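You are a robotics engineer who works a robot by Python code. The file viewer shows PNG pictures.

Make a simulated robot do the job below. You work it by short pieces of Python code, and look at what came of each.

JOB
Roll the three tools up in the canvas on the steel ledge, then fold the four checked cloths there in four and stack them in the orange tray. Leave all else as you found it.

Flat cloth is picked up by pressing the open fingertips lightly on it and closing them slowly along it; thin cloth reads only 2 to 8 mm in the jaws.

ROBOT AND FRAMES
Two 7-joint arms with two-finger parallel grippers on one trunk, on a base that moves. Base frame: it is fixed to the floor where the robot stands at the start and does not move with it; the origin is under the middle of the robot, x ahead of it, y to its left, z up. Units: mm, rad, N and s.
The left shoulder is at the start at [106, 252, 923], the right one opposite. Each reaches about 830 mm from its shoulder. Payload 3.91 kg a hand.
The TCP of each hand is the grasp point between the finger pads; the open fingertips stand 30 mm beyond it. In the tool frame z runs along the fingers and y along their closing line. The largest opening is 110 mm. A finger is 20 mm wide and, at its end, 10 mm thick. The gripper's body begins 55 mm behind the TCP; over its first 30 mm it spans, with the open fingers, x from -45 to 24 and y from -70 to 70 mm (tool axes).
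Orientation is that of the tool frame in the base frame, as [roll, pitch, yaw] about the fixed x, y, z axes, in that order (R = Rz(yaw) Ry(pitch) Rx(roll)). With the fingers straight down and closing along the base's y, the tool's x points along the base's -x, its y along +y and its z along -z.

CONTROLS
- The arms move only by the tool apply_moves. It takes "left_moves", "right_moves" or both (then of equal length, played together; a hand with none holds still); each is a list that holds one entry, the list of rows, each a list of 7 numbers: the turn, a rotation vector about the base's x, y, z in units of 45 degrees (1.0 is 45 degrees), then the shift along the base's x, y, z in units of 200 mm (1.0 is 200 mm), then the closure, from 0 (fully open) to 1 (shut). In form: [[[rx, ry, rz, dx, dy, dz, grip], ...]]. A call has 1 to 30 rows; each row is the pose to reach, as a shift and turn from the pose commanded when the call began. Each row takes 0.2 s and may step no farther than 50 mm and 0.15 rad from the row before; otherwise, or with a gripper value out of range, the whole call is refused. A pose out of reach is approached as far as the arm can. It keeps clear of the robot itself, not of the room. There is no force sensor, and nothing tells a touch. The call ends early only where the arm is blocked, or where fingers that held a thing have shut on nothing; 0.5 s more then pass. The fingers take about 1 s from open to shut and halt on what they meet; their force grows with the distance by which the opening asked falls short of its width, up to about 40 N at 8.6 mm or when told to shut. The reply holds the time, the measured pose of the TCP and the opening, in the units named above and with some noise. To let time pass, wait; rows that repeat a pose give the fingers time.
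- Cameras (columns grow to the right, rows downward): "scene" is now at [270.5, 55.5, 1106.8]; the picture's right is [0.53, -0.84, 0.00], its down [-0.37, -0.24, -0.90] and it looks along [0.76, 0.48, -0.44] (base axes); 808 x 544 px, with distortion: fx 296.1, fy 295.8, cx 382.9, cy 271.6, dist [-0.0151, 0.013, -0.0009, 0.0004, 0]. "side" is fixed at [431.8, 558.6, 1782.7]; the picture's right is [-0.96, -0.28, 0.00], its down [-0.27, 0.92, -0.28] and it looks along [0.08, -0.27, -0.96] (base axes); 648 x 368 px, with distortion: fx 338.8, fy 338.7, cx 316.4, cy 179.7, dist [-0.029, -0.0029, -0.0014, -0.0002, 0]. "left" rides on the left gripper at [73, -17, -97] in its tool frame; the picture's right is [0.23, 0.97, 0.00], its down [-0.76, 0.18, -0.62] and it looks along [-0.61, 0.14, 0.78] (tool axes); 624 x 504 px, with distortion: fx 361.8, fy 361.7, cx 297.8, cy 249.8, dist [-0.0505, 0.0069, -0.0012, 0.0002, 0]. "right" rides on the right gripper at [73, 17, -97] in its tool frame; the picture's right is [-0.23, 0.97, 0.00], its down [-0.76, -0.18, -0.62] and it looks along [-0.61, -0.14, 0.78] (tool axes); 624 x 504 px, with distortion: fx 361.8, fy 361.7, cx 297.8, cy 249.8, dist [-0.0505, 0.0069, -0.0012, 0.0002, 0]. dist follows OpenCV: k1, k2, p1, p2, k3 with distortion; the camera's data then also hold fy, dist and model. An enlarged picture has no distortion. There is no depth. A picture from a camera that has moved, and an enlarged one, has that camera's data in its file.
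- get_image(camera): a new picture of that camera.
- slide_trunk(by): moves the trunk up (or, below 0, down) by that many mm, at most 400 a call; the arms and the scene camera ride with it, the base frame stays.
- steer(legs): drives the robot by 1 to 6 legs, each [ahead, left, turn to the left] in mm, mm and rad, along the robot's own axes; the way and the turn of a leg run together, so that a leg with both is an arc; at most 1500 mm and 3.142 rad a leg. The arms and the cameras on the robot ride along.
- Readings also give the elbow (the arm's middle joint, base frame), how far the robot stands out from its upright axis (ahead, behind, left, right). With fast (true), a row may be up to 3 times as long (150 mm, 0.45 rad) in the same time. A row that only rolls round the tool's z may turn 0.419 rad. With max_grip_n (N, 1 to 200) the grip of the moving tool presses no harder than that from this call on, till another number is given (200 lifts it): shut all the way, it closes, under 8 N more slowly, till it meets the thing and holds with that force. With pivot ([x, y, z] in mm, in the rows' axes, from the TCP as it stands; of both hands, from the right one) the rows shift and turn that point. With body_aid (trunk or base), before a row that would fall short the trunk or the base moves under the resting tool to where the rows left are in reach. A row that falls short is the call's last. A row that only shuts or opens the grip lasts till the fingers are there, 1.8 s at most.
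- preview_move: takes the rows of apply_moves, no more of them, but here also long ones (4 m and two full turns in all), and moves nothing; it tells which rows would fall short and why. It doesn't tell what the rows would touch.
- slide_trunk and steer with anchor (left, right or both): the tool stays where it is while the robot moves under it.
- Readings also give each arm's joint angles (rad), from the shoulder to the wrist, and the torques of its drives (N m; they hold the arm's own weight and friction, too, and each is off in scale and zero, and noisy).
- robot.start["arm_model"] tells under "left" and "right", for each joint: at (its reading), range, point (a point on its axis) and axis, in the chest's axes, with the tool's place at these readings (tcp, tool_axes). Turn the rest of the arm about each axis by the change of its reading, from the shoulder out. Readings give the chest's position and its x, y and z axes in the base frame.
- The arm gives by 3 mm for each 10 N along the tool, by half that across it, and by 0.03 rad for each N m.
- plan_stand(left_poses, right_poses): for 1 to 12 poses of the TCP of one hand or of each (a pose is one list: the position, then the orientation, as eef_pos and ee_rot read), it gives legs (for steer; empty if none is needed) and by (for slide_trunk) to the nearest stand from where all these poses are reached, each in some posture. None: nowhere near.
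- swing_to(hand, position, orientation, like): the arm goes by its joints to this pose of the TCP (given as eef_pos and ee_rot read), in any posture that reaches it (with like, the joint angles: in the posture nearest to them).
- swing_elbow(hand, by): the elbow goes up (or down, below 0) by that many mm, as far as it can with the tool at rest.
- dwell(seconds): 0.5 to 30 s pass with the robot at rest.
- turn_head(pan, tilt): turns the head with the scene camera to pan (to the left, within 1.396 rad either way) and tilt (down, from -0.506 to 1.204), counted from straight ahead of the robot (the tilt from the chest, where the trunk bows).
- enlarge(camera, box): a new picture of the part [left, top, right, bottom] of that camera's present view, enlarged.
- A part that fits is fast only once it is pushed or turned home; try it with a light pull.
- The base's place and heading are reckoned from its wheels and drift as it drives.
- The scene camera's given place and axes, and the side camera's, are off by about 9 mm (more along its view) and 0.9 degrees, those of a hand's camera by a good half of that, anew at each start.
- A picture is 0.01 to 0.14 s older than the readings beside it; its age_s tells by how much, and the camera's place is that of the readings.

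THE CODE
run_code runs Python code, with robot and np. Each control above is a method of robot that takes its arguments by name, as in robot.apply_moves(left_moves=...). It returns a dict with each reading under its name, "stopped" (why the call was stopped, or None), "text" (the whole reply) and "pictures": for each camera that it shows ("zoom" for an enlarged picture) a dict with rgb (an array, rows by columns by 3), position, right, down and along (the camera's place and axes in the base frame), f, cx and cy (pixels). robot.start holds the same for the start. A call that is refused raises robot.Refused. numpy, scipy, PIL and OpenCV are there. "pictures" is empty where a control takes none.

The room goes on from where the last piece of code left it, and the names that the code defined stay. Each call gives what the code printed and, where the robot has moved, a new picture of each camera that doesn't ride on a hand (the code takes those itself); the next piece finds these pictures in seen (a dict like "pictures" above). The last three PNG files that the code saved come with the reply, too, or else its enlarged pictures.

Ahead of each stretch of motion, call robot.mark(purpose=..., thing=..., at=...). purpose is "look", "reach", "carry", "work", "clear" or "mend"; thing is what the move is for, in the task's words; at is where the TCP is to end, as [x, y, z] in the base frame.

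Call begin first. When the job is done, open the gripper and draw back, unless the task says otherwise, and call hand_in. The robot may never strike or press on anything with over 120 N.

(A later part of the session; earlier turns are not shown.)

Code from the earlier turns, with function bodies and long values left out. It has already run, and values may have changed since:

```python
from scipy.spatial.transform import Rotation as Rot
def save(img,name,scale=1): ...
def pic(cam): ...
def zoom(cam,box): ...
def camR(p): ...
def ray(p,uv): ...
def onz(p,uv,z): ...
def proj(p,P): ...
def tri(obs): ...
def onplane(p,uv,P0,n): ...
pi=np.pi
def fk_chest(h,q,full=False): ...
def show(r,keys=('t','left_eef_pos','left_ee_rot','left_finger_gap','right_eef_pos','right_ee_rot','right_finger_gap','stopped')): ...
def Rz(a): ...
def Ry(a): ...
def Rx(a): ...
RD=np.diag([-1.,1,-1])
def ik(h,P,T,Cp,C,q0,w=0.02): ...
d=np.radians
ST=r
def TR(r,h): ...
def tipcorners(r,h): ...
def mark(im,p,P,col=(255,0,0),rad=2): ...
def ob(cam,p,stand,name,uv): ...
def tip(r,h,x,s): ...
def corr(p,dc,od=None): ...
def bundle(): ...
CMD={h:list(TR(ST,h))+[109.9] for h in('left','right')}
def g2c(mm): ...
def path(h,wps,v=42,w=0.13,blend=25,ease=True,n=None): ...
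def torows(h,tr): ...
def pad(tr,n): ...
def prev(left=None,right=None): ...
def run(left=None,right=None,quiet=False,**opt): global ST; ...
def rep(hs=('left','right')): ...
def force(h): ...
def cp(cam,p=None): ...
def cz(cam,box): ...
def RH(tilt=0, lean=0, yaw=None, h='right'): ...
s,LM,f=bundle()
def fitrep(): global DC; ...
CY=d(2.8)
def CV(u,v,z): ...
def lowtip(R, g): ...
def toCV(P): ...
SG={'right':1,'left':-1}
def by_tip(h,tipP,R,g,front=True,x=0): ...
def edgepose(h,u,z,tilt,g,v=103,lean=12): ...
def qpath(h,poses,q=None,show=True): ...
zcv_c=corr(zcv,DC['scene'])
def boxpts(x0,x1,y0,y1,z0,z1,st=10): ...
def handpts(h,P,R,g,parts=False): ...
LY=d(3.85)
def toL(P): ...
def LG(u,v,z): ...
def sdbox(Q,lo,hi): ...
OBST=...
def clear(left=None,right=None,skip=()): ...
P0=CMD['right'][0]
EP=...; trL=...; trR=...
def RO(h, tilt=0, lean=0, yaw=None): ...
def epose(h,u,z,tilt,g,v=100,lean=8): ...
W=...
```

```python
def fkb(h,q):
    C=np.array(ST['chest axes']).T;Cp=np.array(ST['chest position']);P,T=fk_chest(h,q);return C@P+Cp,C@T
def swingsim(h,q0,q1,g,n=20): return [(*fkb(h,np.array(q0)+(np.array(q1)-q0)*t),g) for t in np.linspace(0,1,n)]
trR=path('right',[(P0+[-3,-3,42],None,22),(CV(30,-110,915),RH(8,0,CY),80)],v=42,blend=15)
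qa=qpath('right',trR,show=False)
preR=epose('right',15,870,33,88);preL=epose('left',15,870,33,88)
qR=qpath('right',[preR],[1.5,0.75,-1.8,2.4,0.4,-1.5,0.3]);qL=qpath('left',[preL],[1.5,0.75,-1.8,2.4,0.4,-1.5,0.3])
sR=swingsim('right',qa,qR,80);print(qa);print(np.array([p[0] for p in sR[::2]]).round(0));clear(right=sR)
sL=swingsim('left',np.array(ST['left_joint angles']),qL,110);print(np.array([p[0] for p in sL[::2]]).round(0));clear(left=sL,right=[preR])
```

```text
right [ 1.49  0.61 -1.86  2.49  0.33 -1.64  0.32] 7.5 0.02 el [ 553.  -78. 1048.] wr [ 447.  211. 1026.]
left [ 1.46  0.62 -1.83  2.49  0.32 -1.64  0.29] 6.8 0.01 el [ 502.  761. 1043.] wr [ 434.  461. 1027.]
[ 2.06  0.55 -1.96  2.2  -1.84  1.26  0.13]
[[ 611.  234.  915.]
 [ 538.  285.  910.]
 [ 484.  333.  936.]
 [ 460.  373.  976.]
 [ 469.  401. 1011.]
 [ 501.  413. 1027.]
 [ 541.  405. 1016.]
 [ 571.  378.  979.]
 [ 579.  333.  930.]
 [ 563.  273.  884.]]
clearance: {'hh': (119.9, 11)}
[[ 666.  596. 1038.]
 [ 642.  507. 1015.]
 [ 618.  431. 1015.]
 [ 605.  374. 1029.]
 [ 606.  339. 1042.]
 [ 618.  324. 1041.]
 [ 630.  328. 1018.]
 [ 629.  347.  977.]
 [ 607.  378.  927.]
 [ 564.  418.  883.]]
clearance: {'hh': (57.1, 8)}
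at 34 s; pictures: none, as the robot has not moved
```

```python
preR=epose('right',25,862,25,88,lean=15);preL=epose('left',25,862,25,88,lean=15)
qR=qpath('right',[preR],[1.5,0.8,-1.7,2.3,0.6,-1.4,0.2]);qL=qpath('left',[preL],[1.5,0.8,-1.7,2.3,0.6,-1.4,0.2])
clear(right=swingsim('right',qa,qR,80));clear(left=swingsim('left',np.array(ST['left_joint angles']),qL,110),right=[preR])
def swing(h,pose,q):
    global ST
    r=robot.swing_to(hand=h,position=pose[0].tolist(),orientation=Rot.from_matrix(pose[1]).as_euler('xyz').tolist(),like=list(map(float,q)));ST=r
    CMD[h][0],CMD[h][1]=pose[0],pose[1]
    print('stopped',r['stopped']);rep([h])
    if np.linalg.norm(TR(r,h)[0]-pose[0])>2: CMD[h][0],CMD[h][1]=TR(r,h)
    return r
robot.mark(purpose='clear',thing='the blue tool',at=trR[-1][0].tolist())
r=run(right=[(P0,CMD['right'][1],22.)],quiet=True)
r=run(right=trR)
robot.mark(purpose='reach',thing='the near edge of the canvas',at=preR[0].tolist())
swing('right',preR,qR)
robot.mark(purpose='reach',thing='the near edge of the canvas',at=preL[0].tolist())
swing('left',preL,qL)
save(np.hstack([pic('left')['rgb'],pic('right')['rgb']]),'a.png')
z=cz('scene',[300,250,470,370]);save(z['rgb'],'b.png')
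```

```text
right [ 1.47  0.77 -1.74  2.49  0.49 -1.38  0.18] 0.2 0.0 el [ 528. -123. 1060.] wr [ 479.  180. 1038.]
left [ 1.47  0.77 -1.74  2.49  0.5  -1.37  0.17] 0.0 0.0 el [ 477.  801. 1061.] wr [ 463.  494. 1038.]
clearance: {'hh': (130.9, 11)}
clearance: {'hh': (83.1, 9)}
t=36.3 right pos [610.8 233.8 914.9] err [-0.04  0.   -0.1 ] rot err [-0.1 -0.1  0. ] gap 80.0 q [ 2.07  0.54 -1.98  2.2  -1.84  1.25  0.14] elbow [595.0, -57.0, 1209.8] F [ 2.4 -5.6 36.8]
stopped None
t=40.8 right pos [553.5 232.5 871.9] err [-0.17 -0.74 -0.11] rot err [ 0.2 -0.2 -0.1] gap 80.0 q [ 1.43  0.78 -1.7   2.49  0.48 -1.39  0.16] elbow [521.0, -125.8, 1053.1] F [ 4.6 -8.2 27.7]
stopped None
t=45.7 left pos [543.7 448.3 871.9] err [ 0.56 -0.21 -0.11] rot err [-0.2 -0.1 -0.1] gap 109.9 q [ 1.42  0.78 -1.68  2.49  0.49 -1.38  0.13] elbow [469.0, 802.9, 1051.9] F [ 3.8 10.1 24.5]
at 46 s; pictures: scene, side, a.png, b.png
```

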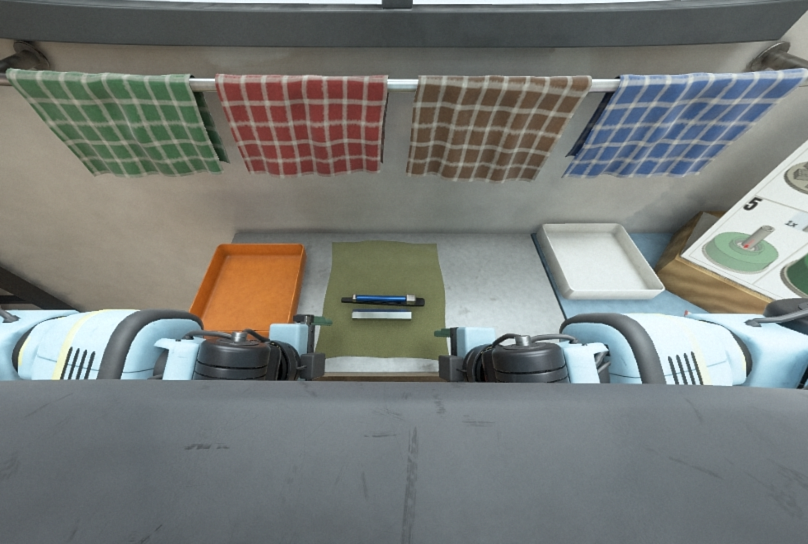

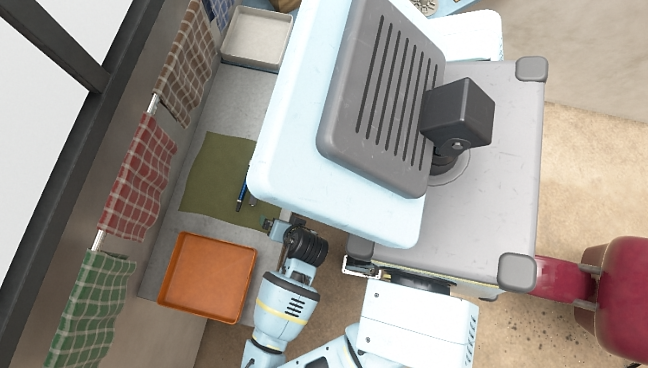

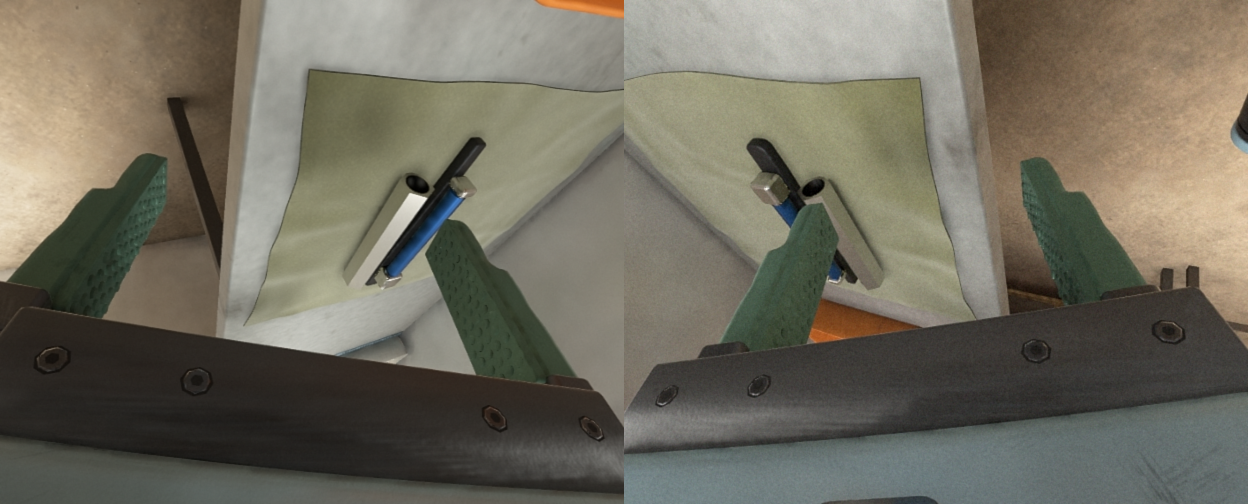

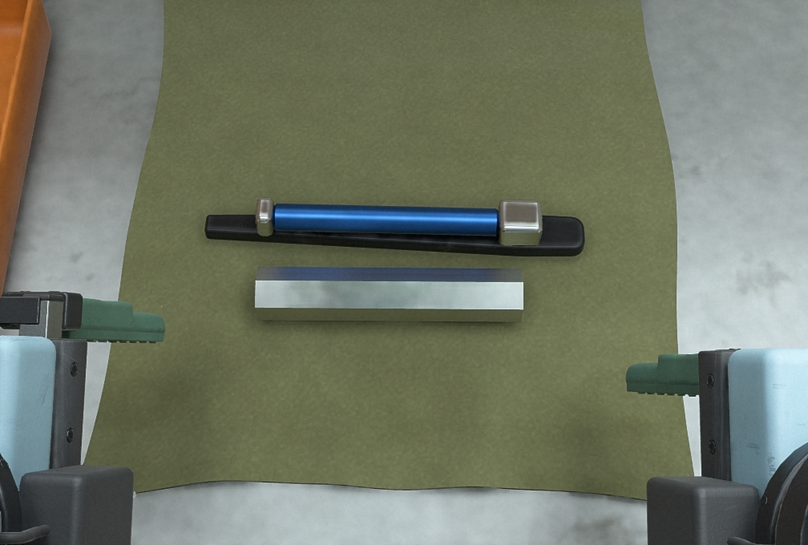

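```python
SL=cp('left');SR=cp('right')
HANG={k:cz('scene',b) for k,b in dict(green=[0,55,240,200],red=[200,55,420,200],brown=[390,55,610,200],blue=[555,55,808,200]).items()}
print('left sees cNL',onz(SL,(310,69),799),LM['cNL'],'cNR',onz(SL,(244,326),799),LM['cNR'])
print('right sees cNR',onz(SR,(919-624,78),799),LM['cNR'])
print(tri([(SL,(310,69)),(zcv_c,(372,422))]),tri([(SR,(919-624,78)),(zcv_c,(729,426))]))
a=cz('left',[200,40,500,330]);b=cz('right',[100,40,400,330])
edge=np.array([LG(0,v,797) for v in range(-200,200,20)])
save(np.hstack([mark(a['rgb'].copy(),a,edge),mark(b['rgb'].copy(),b,edge)]),'a.png',1.4)
save(np.vstack([HANG['green']['rgb'],HANG['blue']['rgb']]),'b.png')
```

```text
left sees cNL [[565.87 473.4  799.  ]] [568.38 472.61 799.05] cNR [[582.05 213.36 799.  ]] [582.49 211.79 798.47]
right sees cNR [[581.73 213.39 799.  ]] [582.49 211.79 798.47]
(array([567.43, 472.97, 798.06]), [0.885085032919644, 0.8850850329197687]) (array([580.86, 212.19, 800.94]), [0.1508938886536927, 0.15089388865374323])
at 46 s; pictures: a.png, b.png
```

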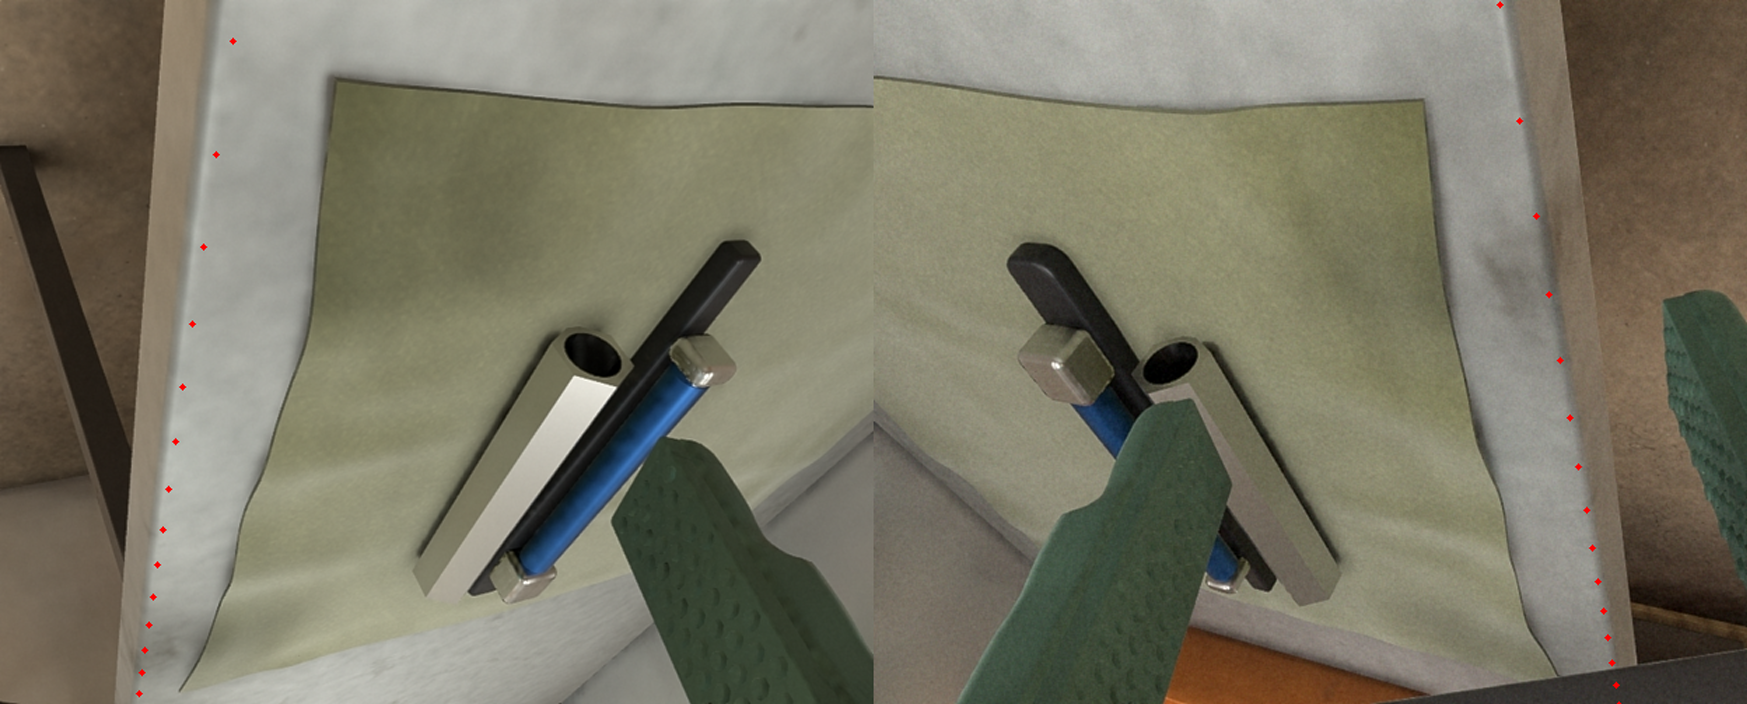

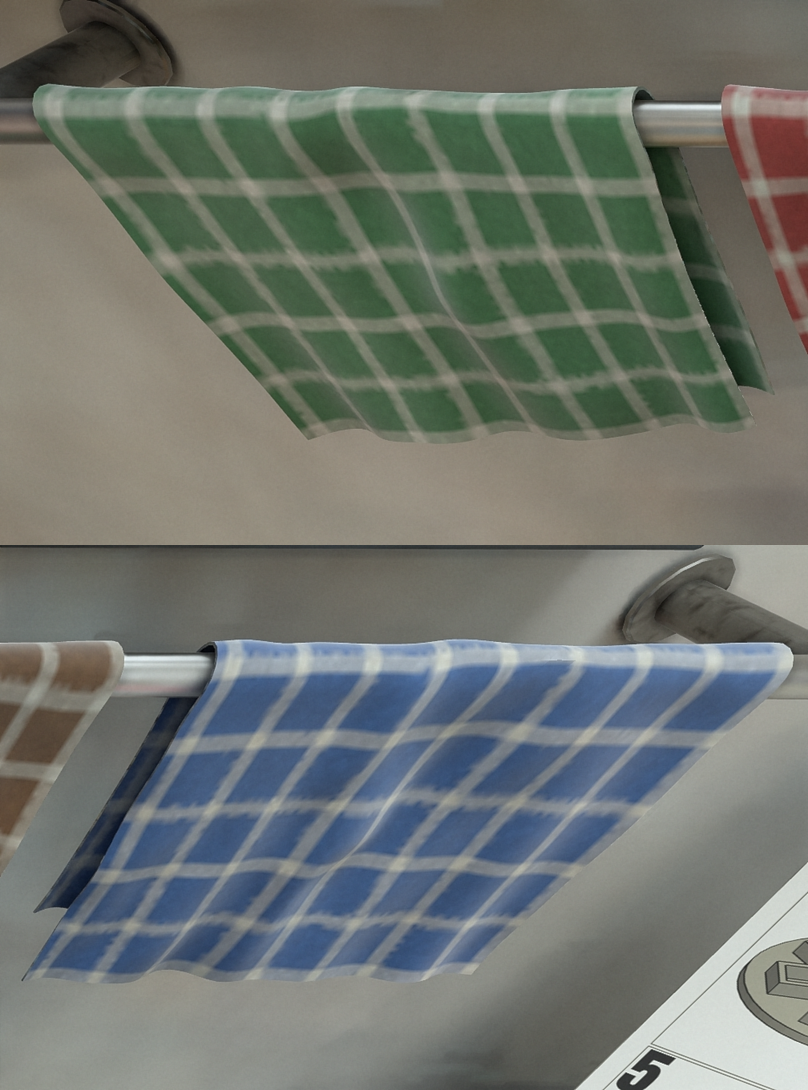

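```python
CMD['left'][2]=109.9;CMD['right'][2]=80.
EP=lambda h,u,z,tilt,g: epose(h,u,z,tilt,g,v=100,lean=8)
T={h:path(h,[EP(h,26,822,43,88),EP(h,27,802,45,88)],v=25,w=0.1,blend=8,n=6) for h in SG}
clear(**T);prev(**T)
robot.mark(purpose='reach',thing='the near edge of the canvas',at=T['right'][-1][0].tolist())
r=run(**T)
T={h:[EP(h,27,799,45,88),EP(h,27,796.5,45,88)] for h in SG}
r=run(**T)
a=cz('left',[330,130,560,330]);b=cz('right',[70,130,300,330])
save(np.hstack([a['rgb'],b['rgb']]),'a.png',1.2)
```

```text
clearance: {('right', 'fing', 'ledge'): (5.0, 5), ('left', 'fing', 'ledge'): (5.0, 5), 'hh': (126.6, 4)}
PREVIEW every row is in reach
t=47.3 left pos [545.3 445.5 793. ] err [-0.02  0.48  0.12] rot err [-0.1  0.1  0.1] gap 89.0 q [ 1.2   0.64 -1.91  2.29 -0.2  -1.52  0.25] elbow [453.0, 765.0, 985.0] F [-0.4  7.8 22.9]
t=47.3 right pos [555.2 237.5 792.8] err [-0.3   0.58 -0.08] rot err [ 0.1 -0.1  0.1] gap 85.8 q [ 1.2   0.64 -1.91  2.29 -0.2  -1.54  0.26] elbow [499.0, -89.1, 984.0] F [ 1.7 -8.8 27.9]
t=48.1 left pos [545.1 445.5 789.2] err [-0.22  0.48  1.82] rot err [-0.  -0.4  0.2] gap 89.3 q [ 1.21  0.63 -1.93  2.28 -0.21 -1.52  0.27] elbow [455.0, 763.9, 986.0] F [-0.1  7.9 19.8]
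t=48.1 right pos [555.9 237.6 790.8] err [0.4  0.68 3.42] rot err [ 0.2 -0.9  0. ] gap 86.4 q [ 1.21  0.63 -1.93  2.28 -0.22 -1.54  0.28] elbow [502.0, -87.8, 984.9] F [ 0.7 -5.9 18. ]
at 48 s; pictures: scene, side, a.png
```

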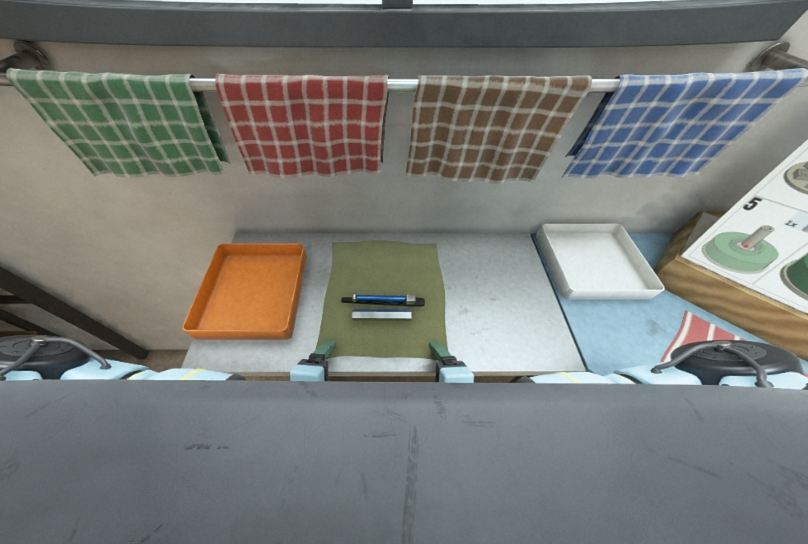

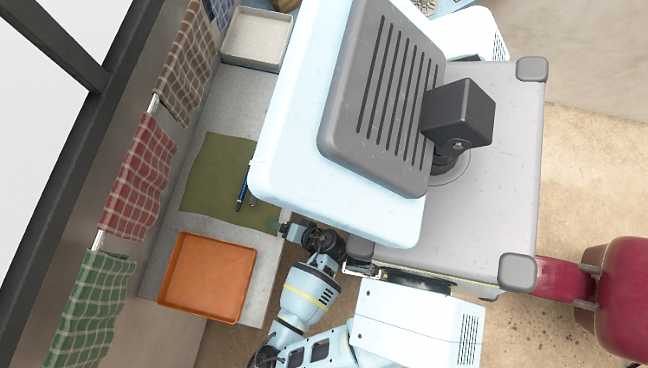

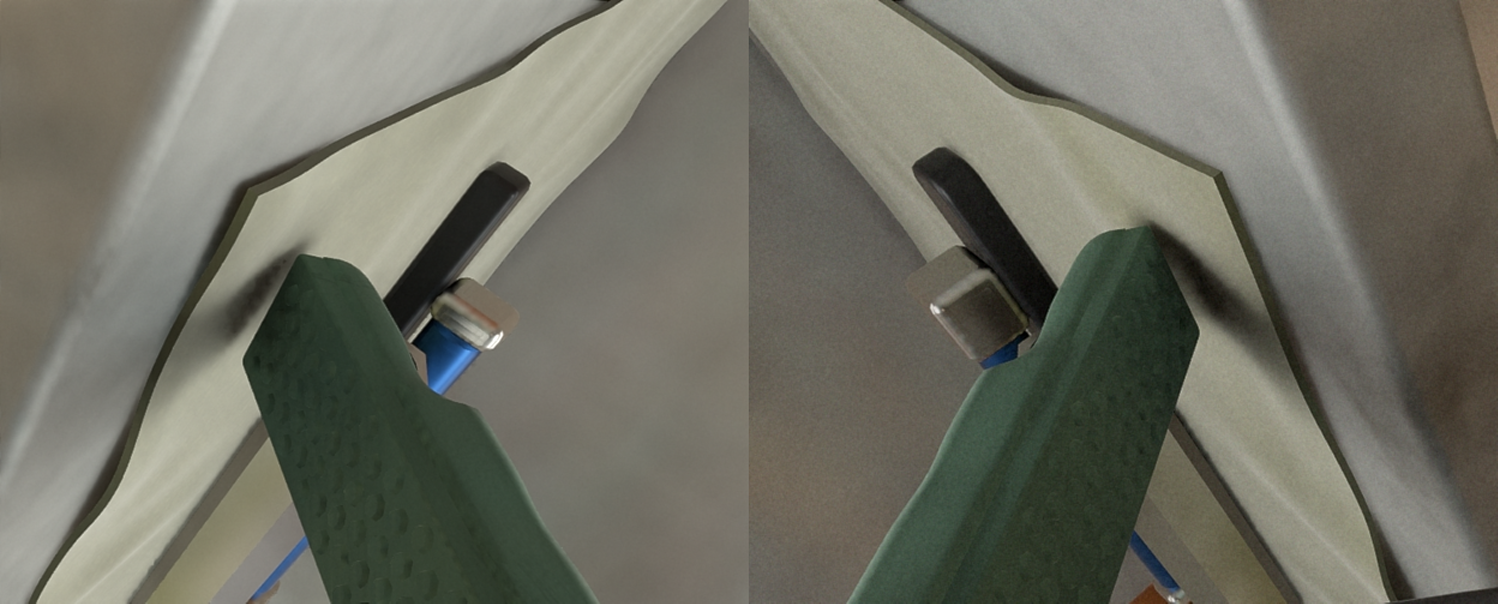

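```python
UE={'right':-18.5,'left':-24.5};ZC={'right':800.3,'left':798.5}
T={h:[EP(h,27+(UE[h]+2-27)*t,ZC[h]-2.4,45+13*t,88) for t in(0.07,0.2,0.36,0.53,0.7,0.85,0.95,1)] for h in SG}
prev(**T)
robot.mark(purpose='work',thing='the near edge of the canvas',at=T['right'][-1][0].tolist())
r=run(**T)
save(np.hstack([pic('left')['rgb'],pic('right')['rgb']]),'a.png',1.3)
z=cz('scene',[290,270,480,390]);save(z['rgb'],'b.png')
```

```text
PREVIEW every row is in reach
t=50.2 left pos [500.5 441.9 777.1] err [ 1.01 -0.88  1.83] rot err [-0.2 -0.7  0.2] gap 89.6 q [ 1.06  0.58 -2.07  2.21 -0.64 -1.67  0.33] elbow [425.0, 748.0, 948.0] F [-6.  12.8 21.6]
t=50.2 right pos [516.8 235.7 779.7] err [1.14 0.73 2.63] rot err [ 0.3 -0.6  0.1] gap 86.7 q [ 1.07  0.58 -2.06  2.22 -0.62 -1.68  0.33] elbow [473.9, -74.9, 950.9] F [-2.1 -7.7 20.3]
at 50 s; pictures: scene, side, a.png, b.png
```

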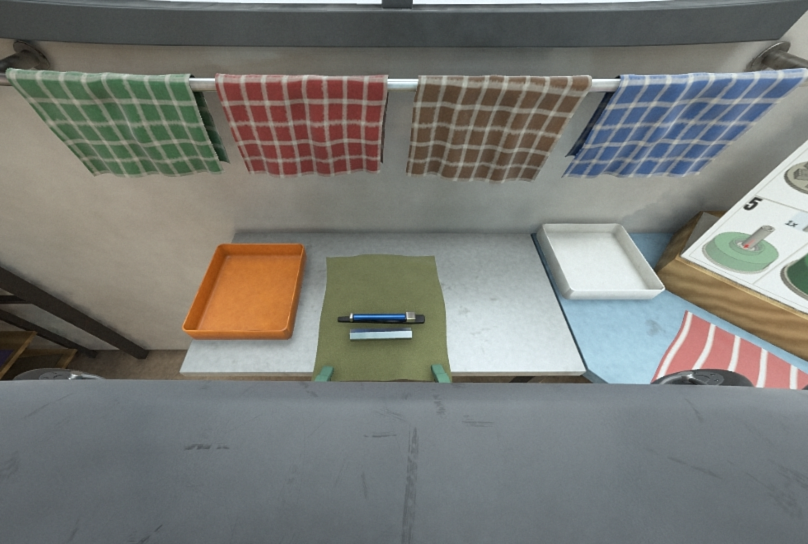

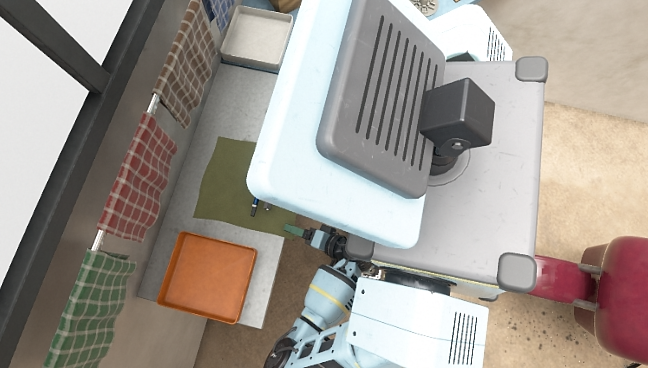

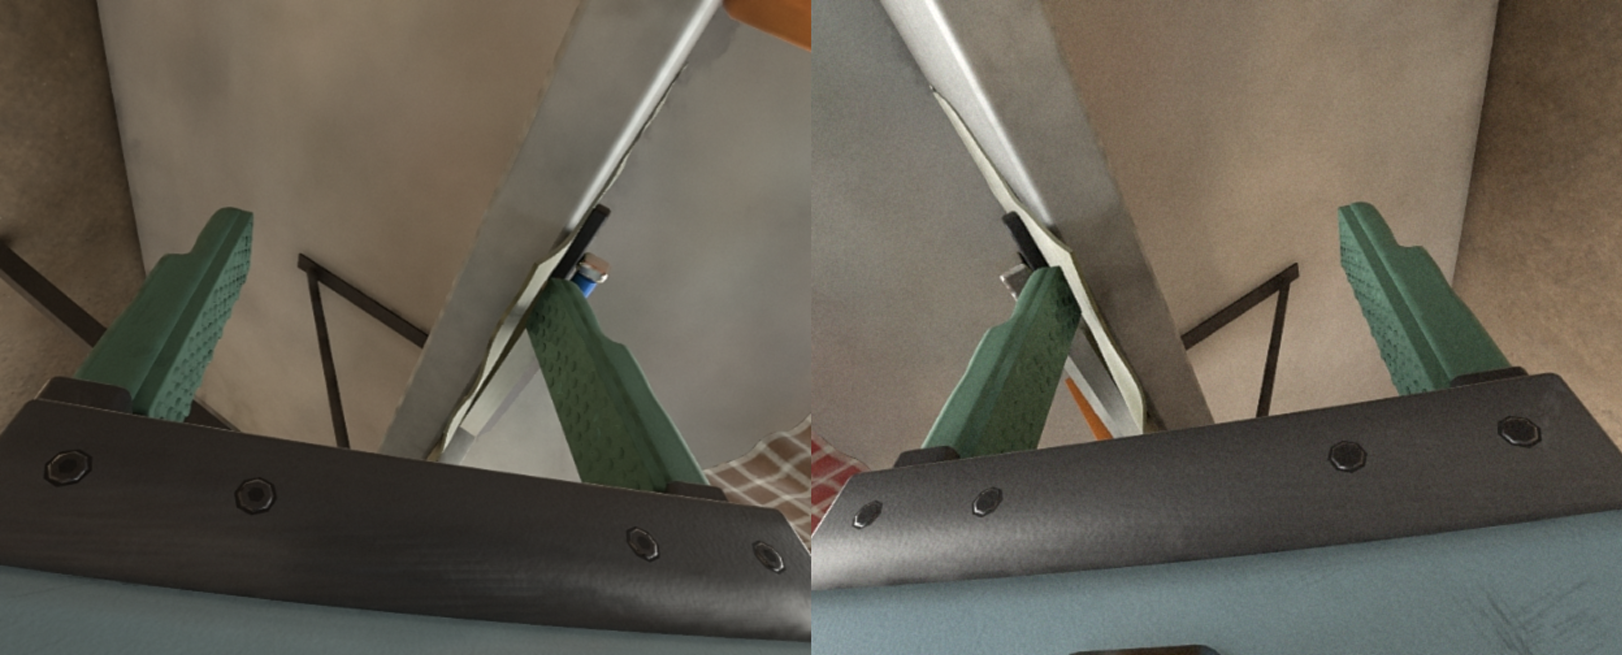

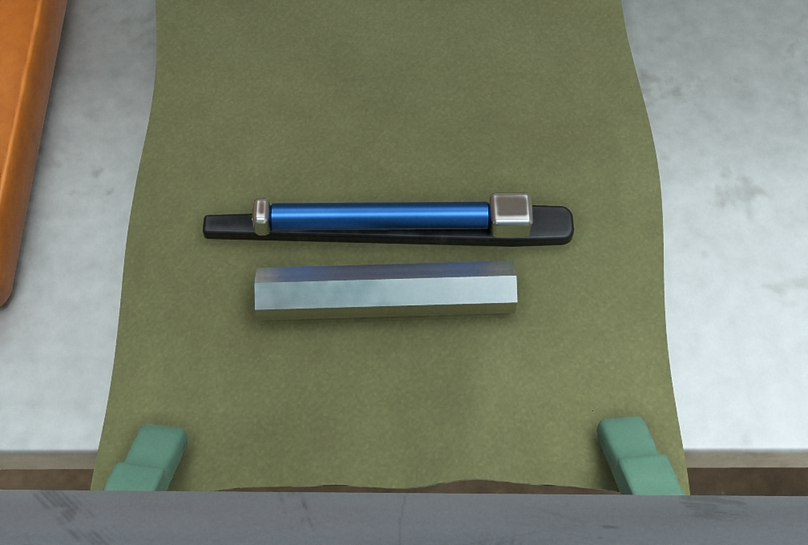

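```python
print('hex',toL(onz(z,[(255,281),(516,275)],823)),'black',toL(onz(z,[(205,225),(573,220)],808)),'blue',toL(onz(z,[(262,217),(512,211)],822)))
gs=[88,88,74,58,42,27,14,5,2.5,2.5]
T={}
for h in SG:
    tr=[EP(h,UE[h]-(1 if i==0 else 4),ZC[h]+(2 if i==0 else 4),58,g) for i,g in enumerate(gs)]
    gg=[88]+gs[:-1];gg[-2:]=[0,0]
    T[h]=[(p[0],p[1],g) for p,g in zip(tr,gg)]
clear(**T)
r=run(**T,max_grip_n=30)
save(np.hstack([pic('left')['rgb'],pic('right')['rgb']]),'a.png',1.3)
z=cz('scene',[290,270,480,390]);save(z['rgb'],'b.png')
```

```text
hex [[ 67.37  63.83 823.  ]
 [ 69.96 -55.4  823.  ]] black [[103.64  91.51 808.  ]
 [105.8  -86.45 808.  ]] blue [[100.49  62.67 822.  ]
 [103.31 -55.64 822.  ]]
clearance: {('right', 'fing', 'ledge'): (5.4, 0), ('left', 'fing', 'ledge'): (4.4, 0), 'hh': (126.7, 1)}
t=52.7 left pos [516.6 444.2 817.7] err [ 0.48  0.6  -0.22] rot err [-0.1  0.  -0. ] gap 25.8 q [ 1.13  0.61 -2.02  2.34 -0.55 -1.71  0.25] elbow [439.2, 756.0, 965.1] F [-0.9  9.6 22.1]
t=52.7 right pos [532.4 235.8 819.3] err [ 0.11  0.01 -0.42] rot err [-0.1  0.   0.1] gap 22.9 q [ 1.14  0.6  -2.02  2.34 -0.53 -1.72  0.26] elbow [488.9, -81.1, 967.0] F [ 0.8 -7.8 27.1]
at 53 s; pictures: scene, side, a.png, b.png
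```

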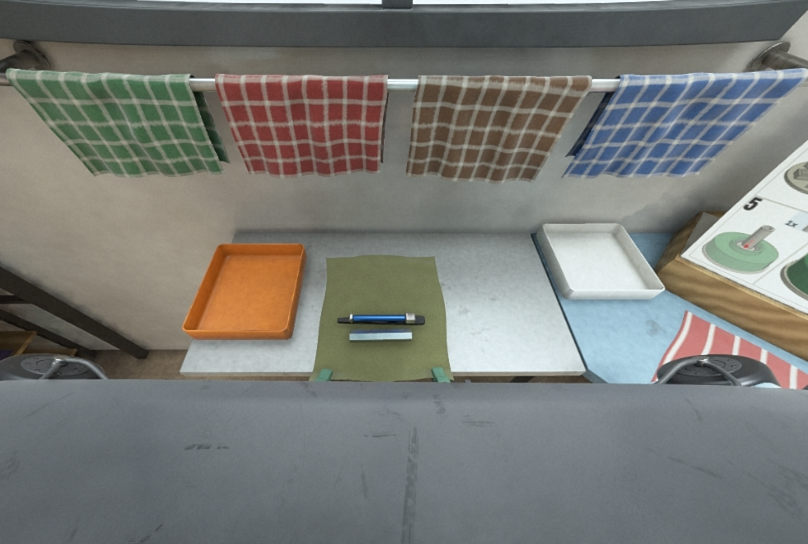

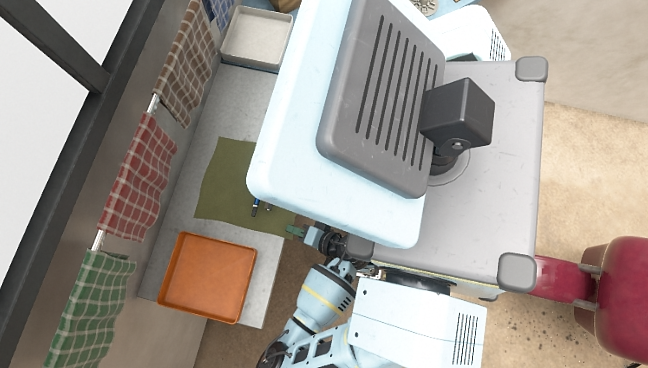

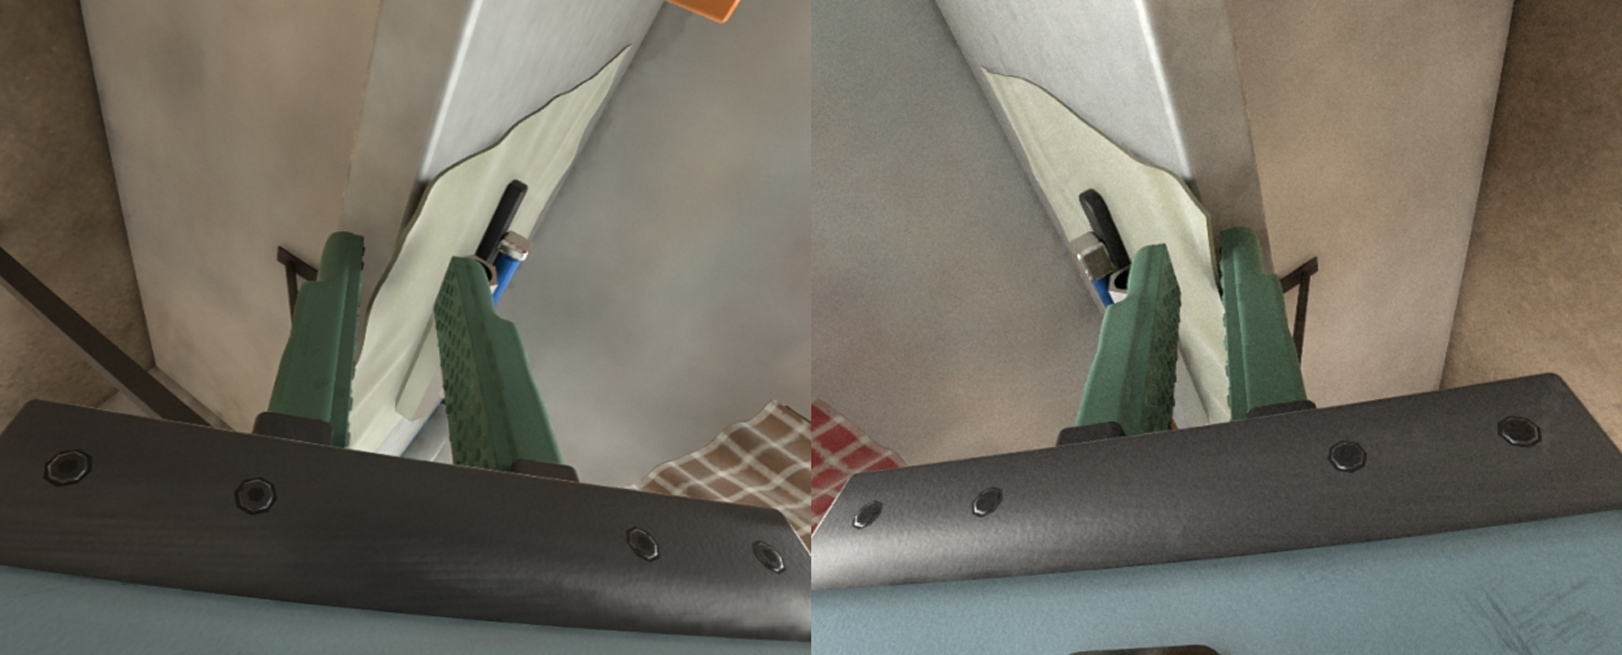

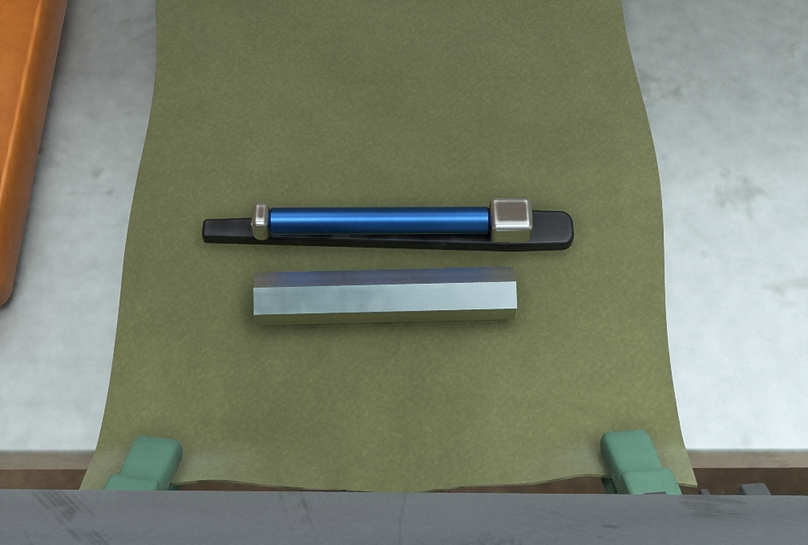

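```python
r=run(left=[tuple(CMD['left'])],right=[tuple(CMD['right'])])
save(np.hstack([pic('left')['rgb'],pic('right')['rgb']]),'a.png',1.3)
z=cz('scene',[290,270,480,390]);save(z['rgb'],'b.png')
```

```text
t=53.9 left pos [516.1 443.9 818.4] err [-0.02  0.3   0.48] rot err [-0.2 -0.1 -0.1] gap 2.0 q [ 1.13  0.61 -2.02  2.34 -0.56 -1.71  0.25] elbow [438.1, 756.2, 964.9] F [-2.7 10.1 22.7]
t=53.9 right pos [532.5 235.9 819.6] err [ 0.21  0.11 -0.12] rot err [-0.1  0.   0.1] gap 2.0 q [ 1.14  0.6  -2.02  2.34 -0.53 -1.72  0.26] elbow [488.9, -81.1, 967.0] F [ 1.3 -7.2 25.8]
at 54 s; pictures: scene, side, a.png, b.png
```

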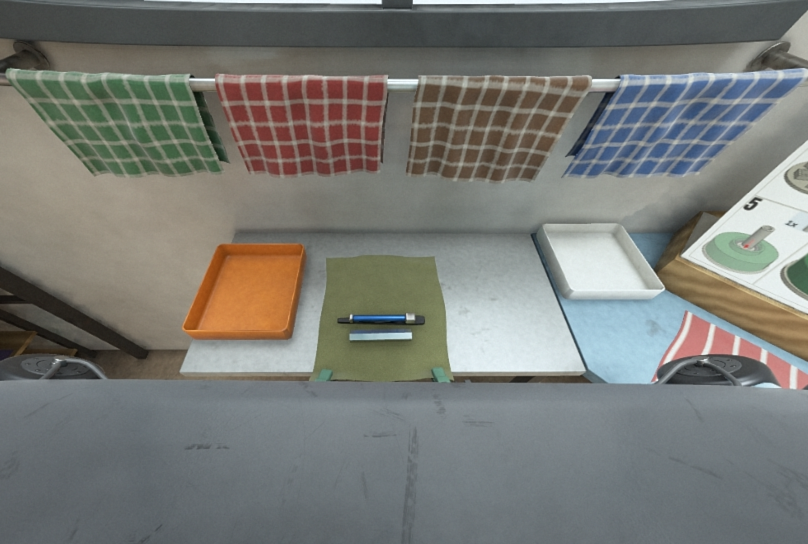

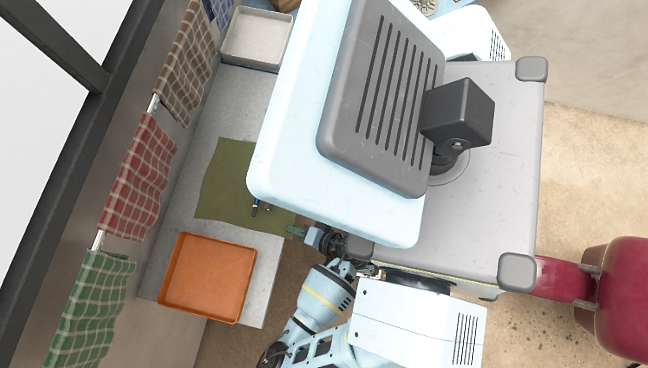

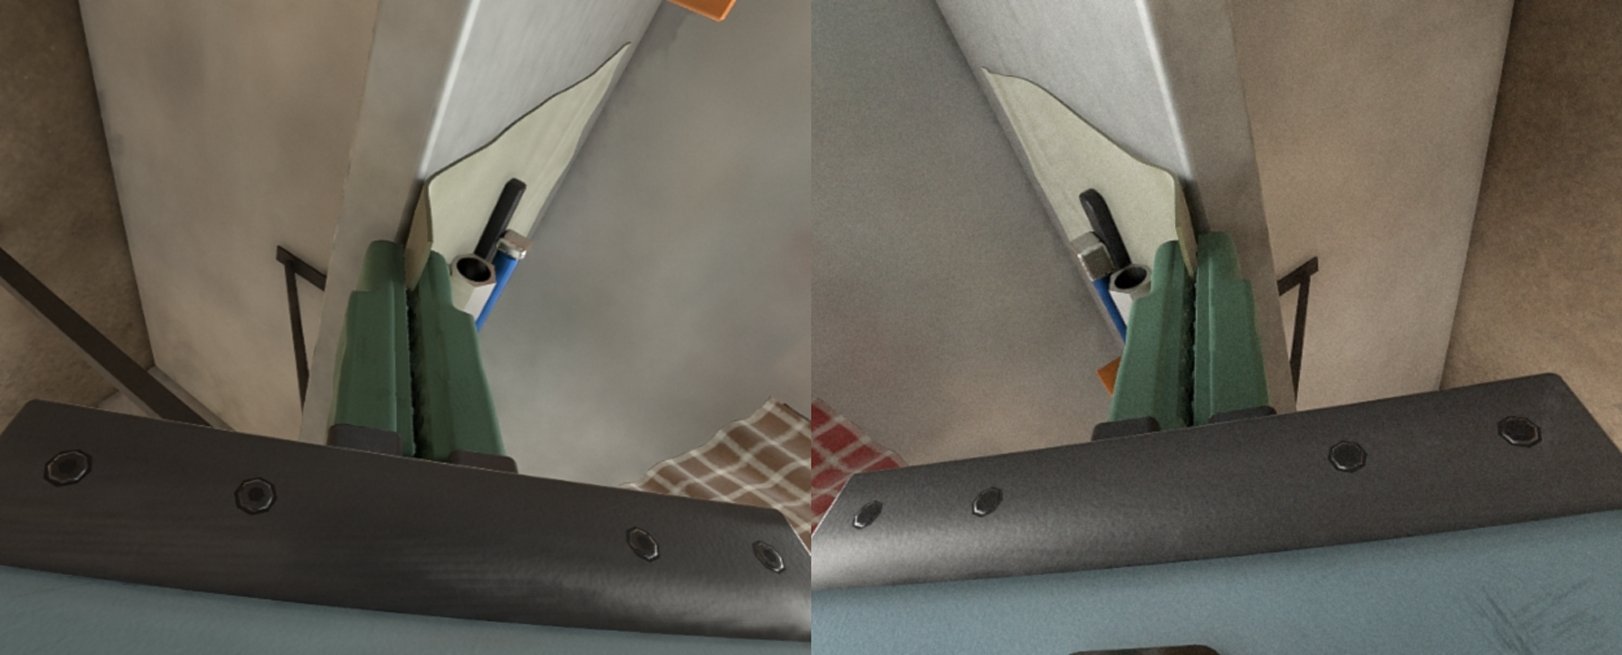

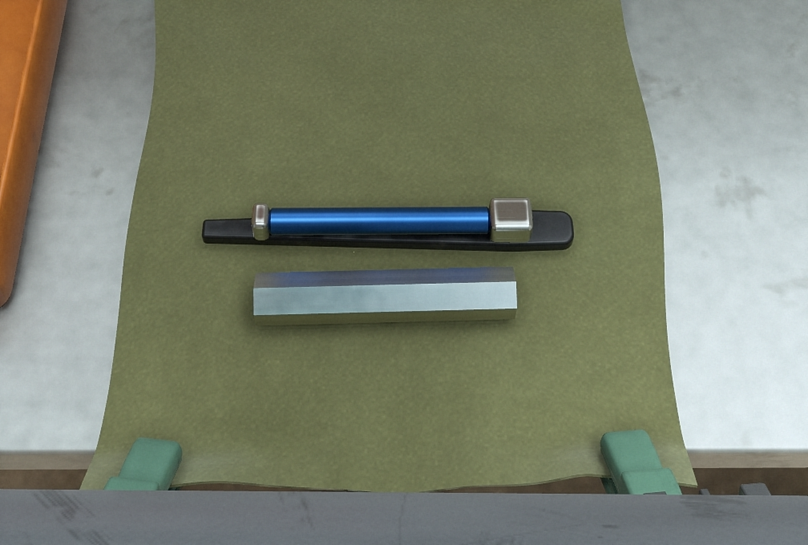

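```python
FY={'right':-1,'left':1}   # sign of tool y that points to the wall in RO()
def tipL(h):
    P,R,g=CMD[h];return toL(P+R@np.array([0,0,30]))[0]
def TP(h,u,v,z,tilt,g,lean=8,yaw=None):
    R=RO(h,tilt,lean,yaw);return (LG(u,v,z)-R@np.array([0,0,30]),R,g)
V0={h:tipL(h)[1] for h in SG};print({h:tipL(h) for h in SG})
arc=[(4,826,48),(22,847,34),(48,858,16),(76,853,-2),(98,840,-18),(107,831,-26)]
T={h:path(h,[TP(h,u,V0[h]+SG[h]*1.0,z,t,0,yaw=CY) for u,z,t in arc],v=20,w=0.13,blend=6) for h in SG}
print(len(T['left']));clear(**T);prev(**T)
robot.mark(purpose='work',thing='the canvas',at=T['right'][-1][0].tolist())
r=run(**T)
save(np.hstack([pic('left')['rgb'],pic('right')['rgb']]),'a.png',1.3)
z=cz('scene',[290,260,480,385]);save(z['rgb'],'b.png')
```

```text
{'right': array([ -5.41, -96.07, 803.98]), 'left': array([ -7.75, 104.01, 802.18])}
13
clearance: {('right', 'fing', 'ledge'): (9.1, 0), ('right', 'wrist', 'hang'): (6.2, 12), ('left', 'fing', 'ledge'): (9.2, 0), ('left', 'wrist', 'hang'): (5.3, 12), 'hh': (124.7, 12)}
PREVIEW every row is in reach
t=57.1 left pos [668.6 451.9 858.3] err [-0.25 -0.27  0.6 ] rot err [-0.2 -0.1 -0.1] gap 1.7 q [ 1.5   0.44 -1.36  1.44  1.62 -1.66 -0.57] elbow [540.1, 708.0, 1053.0] F [ 6.9  5.9 30.1]
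t=57.1 right pos [682.  246.6 857.6] err [-0.55  0.4  -0.1 ] rot err [0.1 0.1 0.2] gap 2.0 q [ 1.5   0.43 -1.37  1.42  1.63 -1.66 -0.57] elbow [581.1, -20.9, 1055.0] F [ 6.9 -3.2 35.8]
at 57 s; pictures: scene, side, a.png, b.png
```

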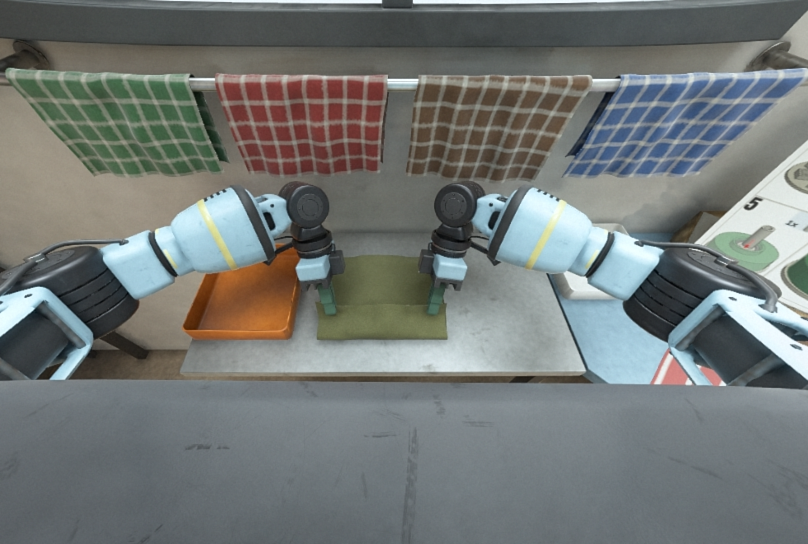

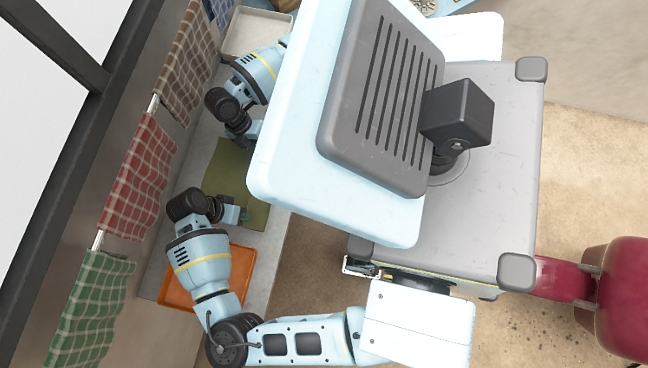

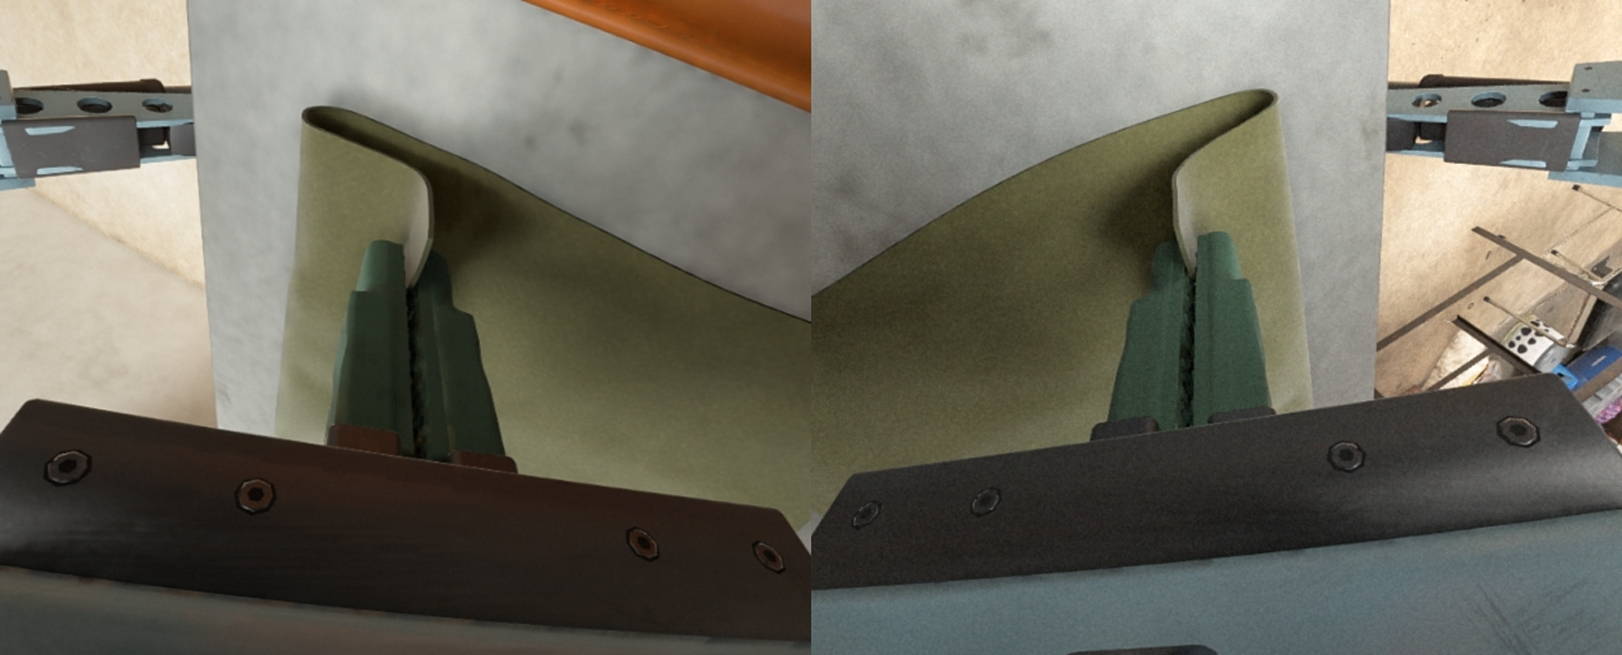

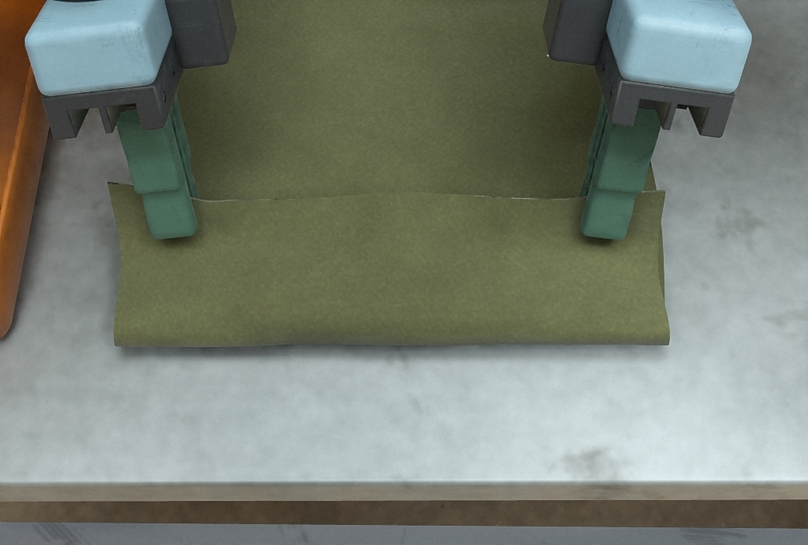

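```python
print('fold',toL(onz(z,[(115,343),(390,343),(668,341)],812)))
T={h:[TP(h,108,V0[h]+SG[h],831,-25,14,yaw=CY),TP(h,113,V0[h]+SG[h],831,-22,22,yaw=CY),TP(h,123,V0[h]+SG[h],831,-17,24,yaw=CY),TP(h,134,V0[h]+SG[h],834,-12,24,yaw=CY),TP(h,138,V0[h]+SG[h]*4,848,-7,30,yaw=CY),
      TP(h,122,4-SG[h]*80,862,-2,50,10),TP(h,104,4-SG[h]*60,865,4,70,12),TP(h,96,4-SG[h]*52,864,8,80,12)] for h in SG}
clear(**T);prev(**T)
robot.mark(purpose='work',thing='the canvas',at=T['right'][-1][0].tolist())
r=run(**T,max_grip_n=200)
def look(box=(290,260,480,385),sc=1.3):
    global z,HL,HR
    HL=cp('left');HR=cp('right');save(np.hstack([HL['rgb'],HR['rgb']]),'a.png',sc)
    z=cz('scene',box);save(z['rgb'],'b.png')
look()
```

```text
fold [[  57.87  128.3   812.  ]
 [  57.47    2.38  812.  ]
 [  58.05 -125.21  812.  ]]
clearance: {('right', 'wrist', 'hang'): (7.0, 0), ('left', 'wrist', 'hang'): (5.8, 0), 'hh': (44.4, 7)}
PREVIEW every row is in reach
t=59.3 left pos [643.3 405.7 893.5] err [-0.43  0.03  0.44] rot err [-0.  -0.2  0.2] gap 80.3 q [ 1.51  0.54 -1.42  2.02  1.08 -1.43 -0.14] elbow [527.0, 739.0, 1062.0] F [ 6.8  4.1 25.3]
t=59.3 right pos [651.5 290.1 893.8] err [-0.05  0.64  0.74] rot err [ 0.   0.2 -0.2] gap 79.8 q [ 1.51  0.53 -1.41  2.    1.1  -1.43 -0.17] elbow [571.1, -54.0, 1060.9] F [ 5.8 -5.3 30.2]
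at 59 s; pictures: scene, side, a.png, b.png
```

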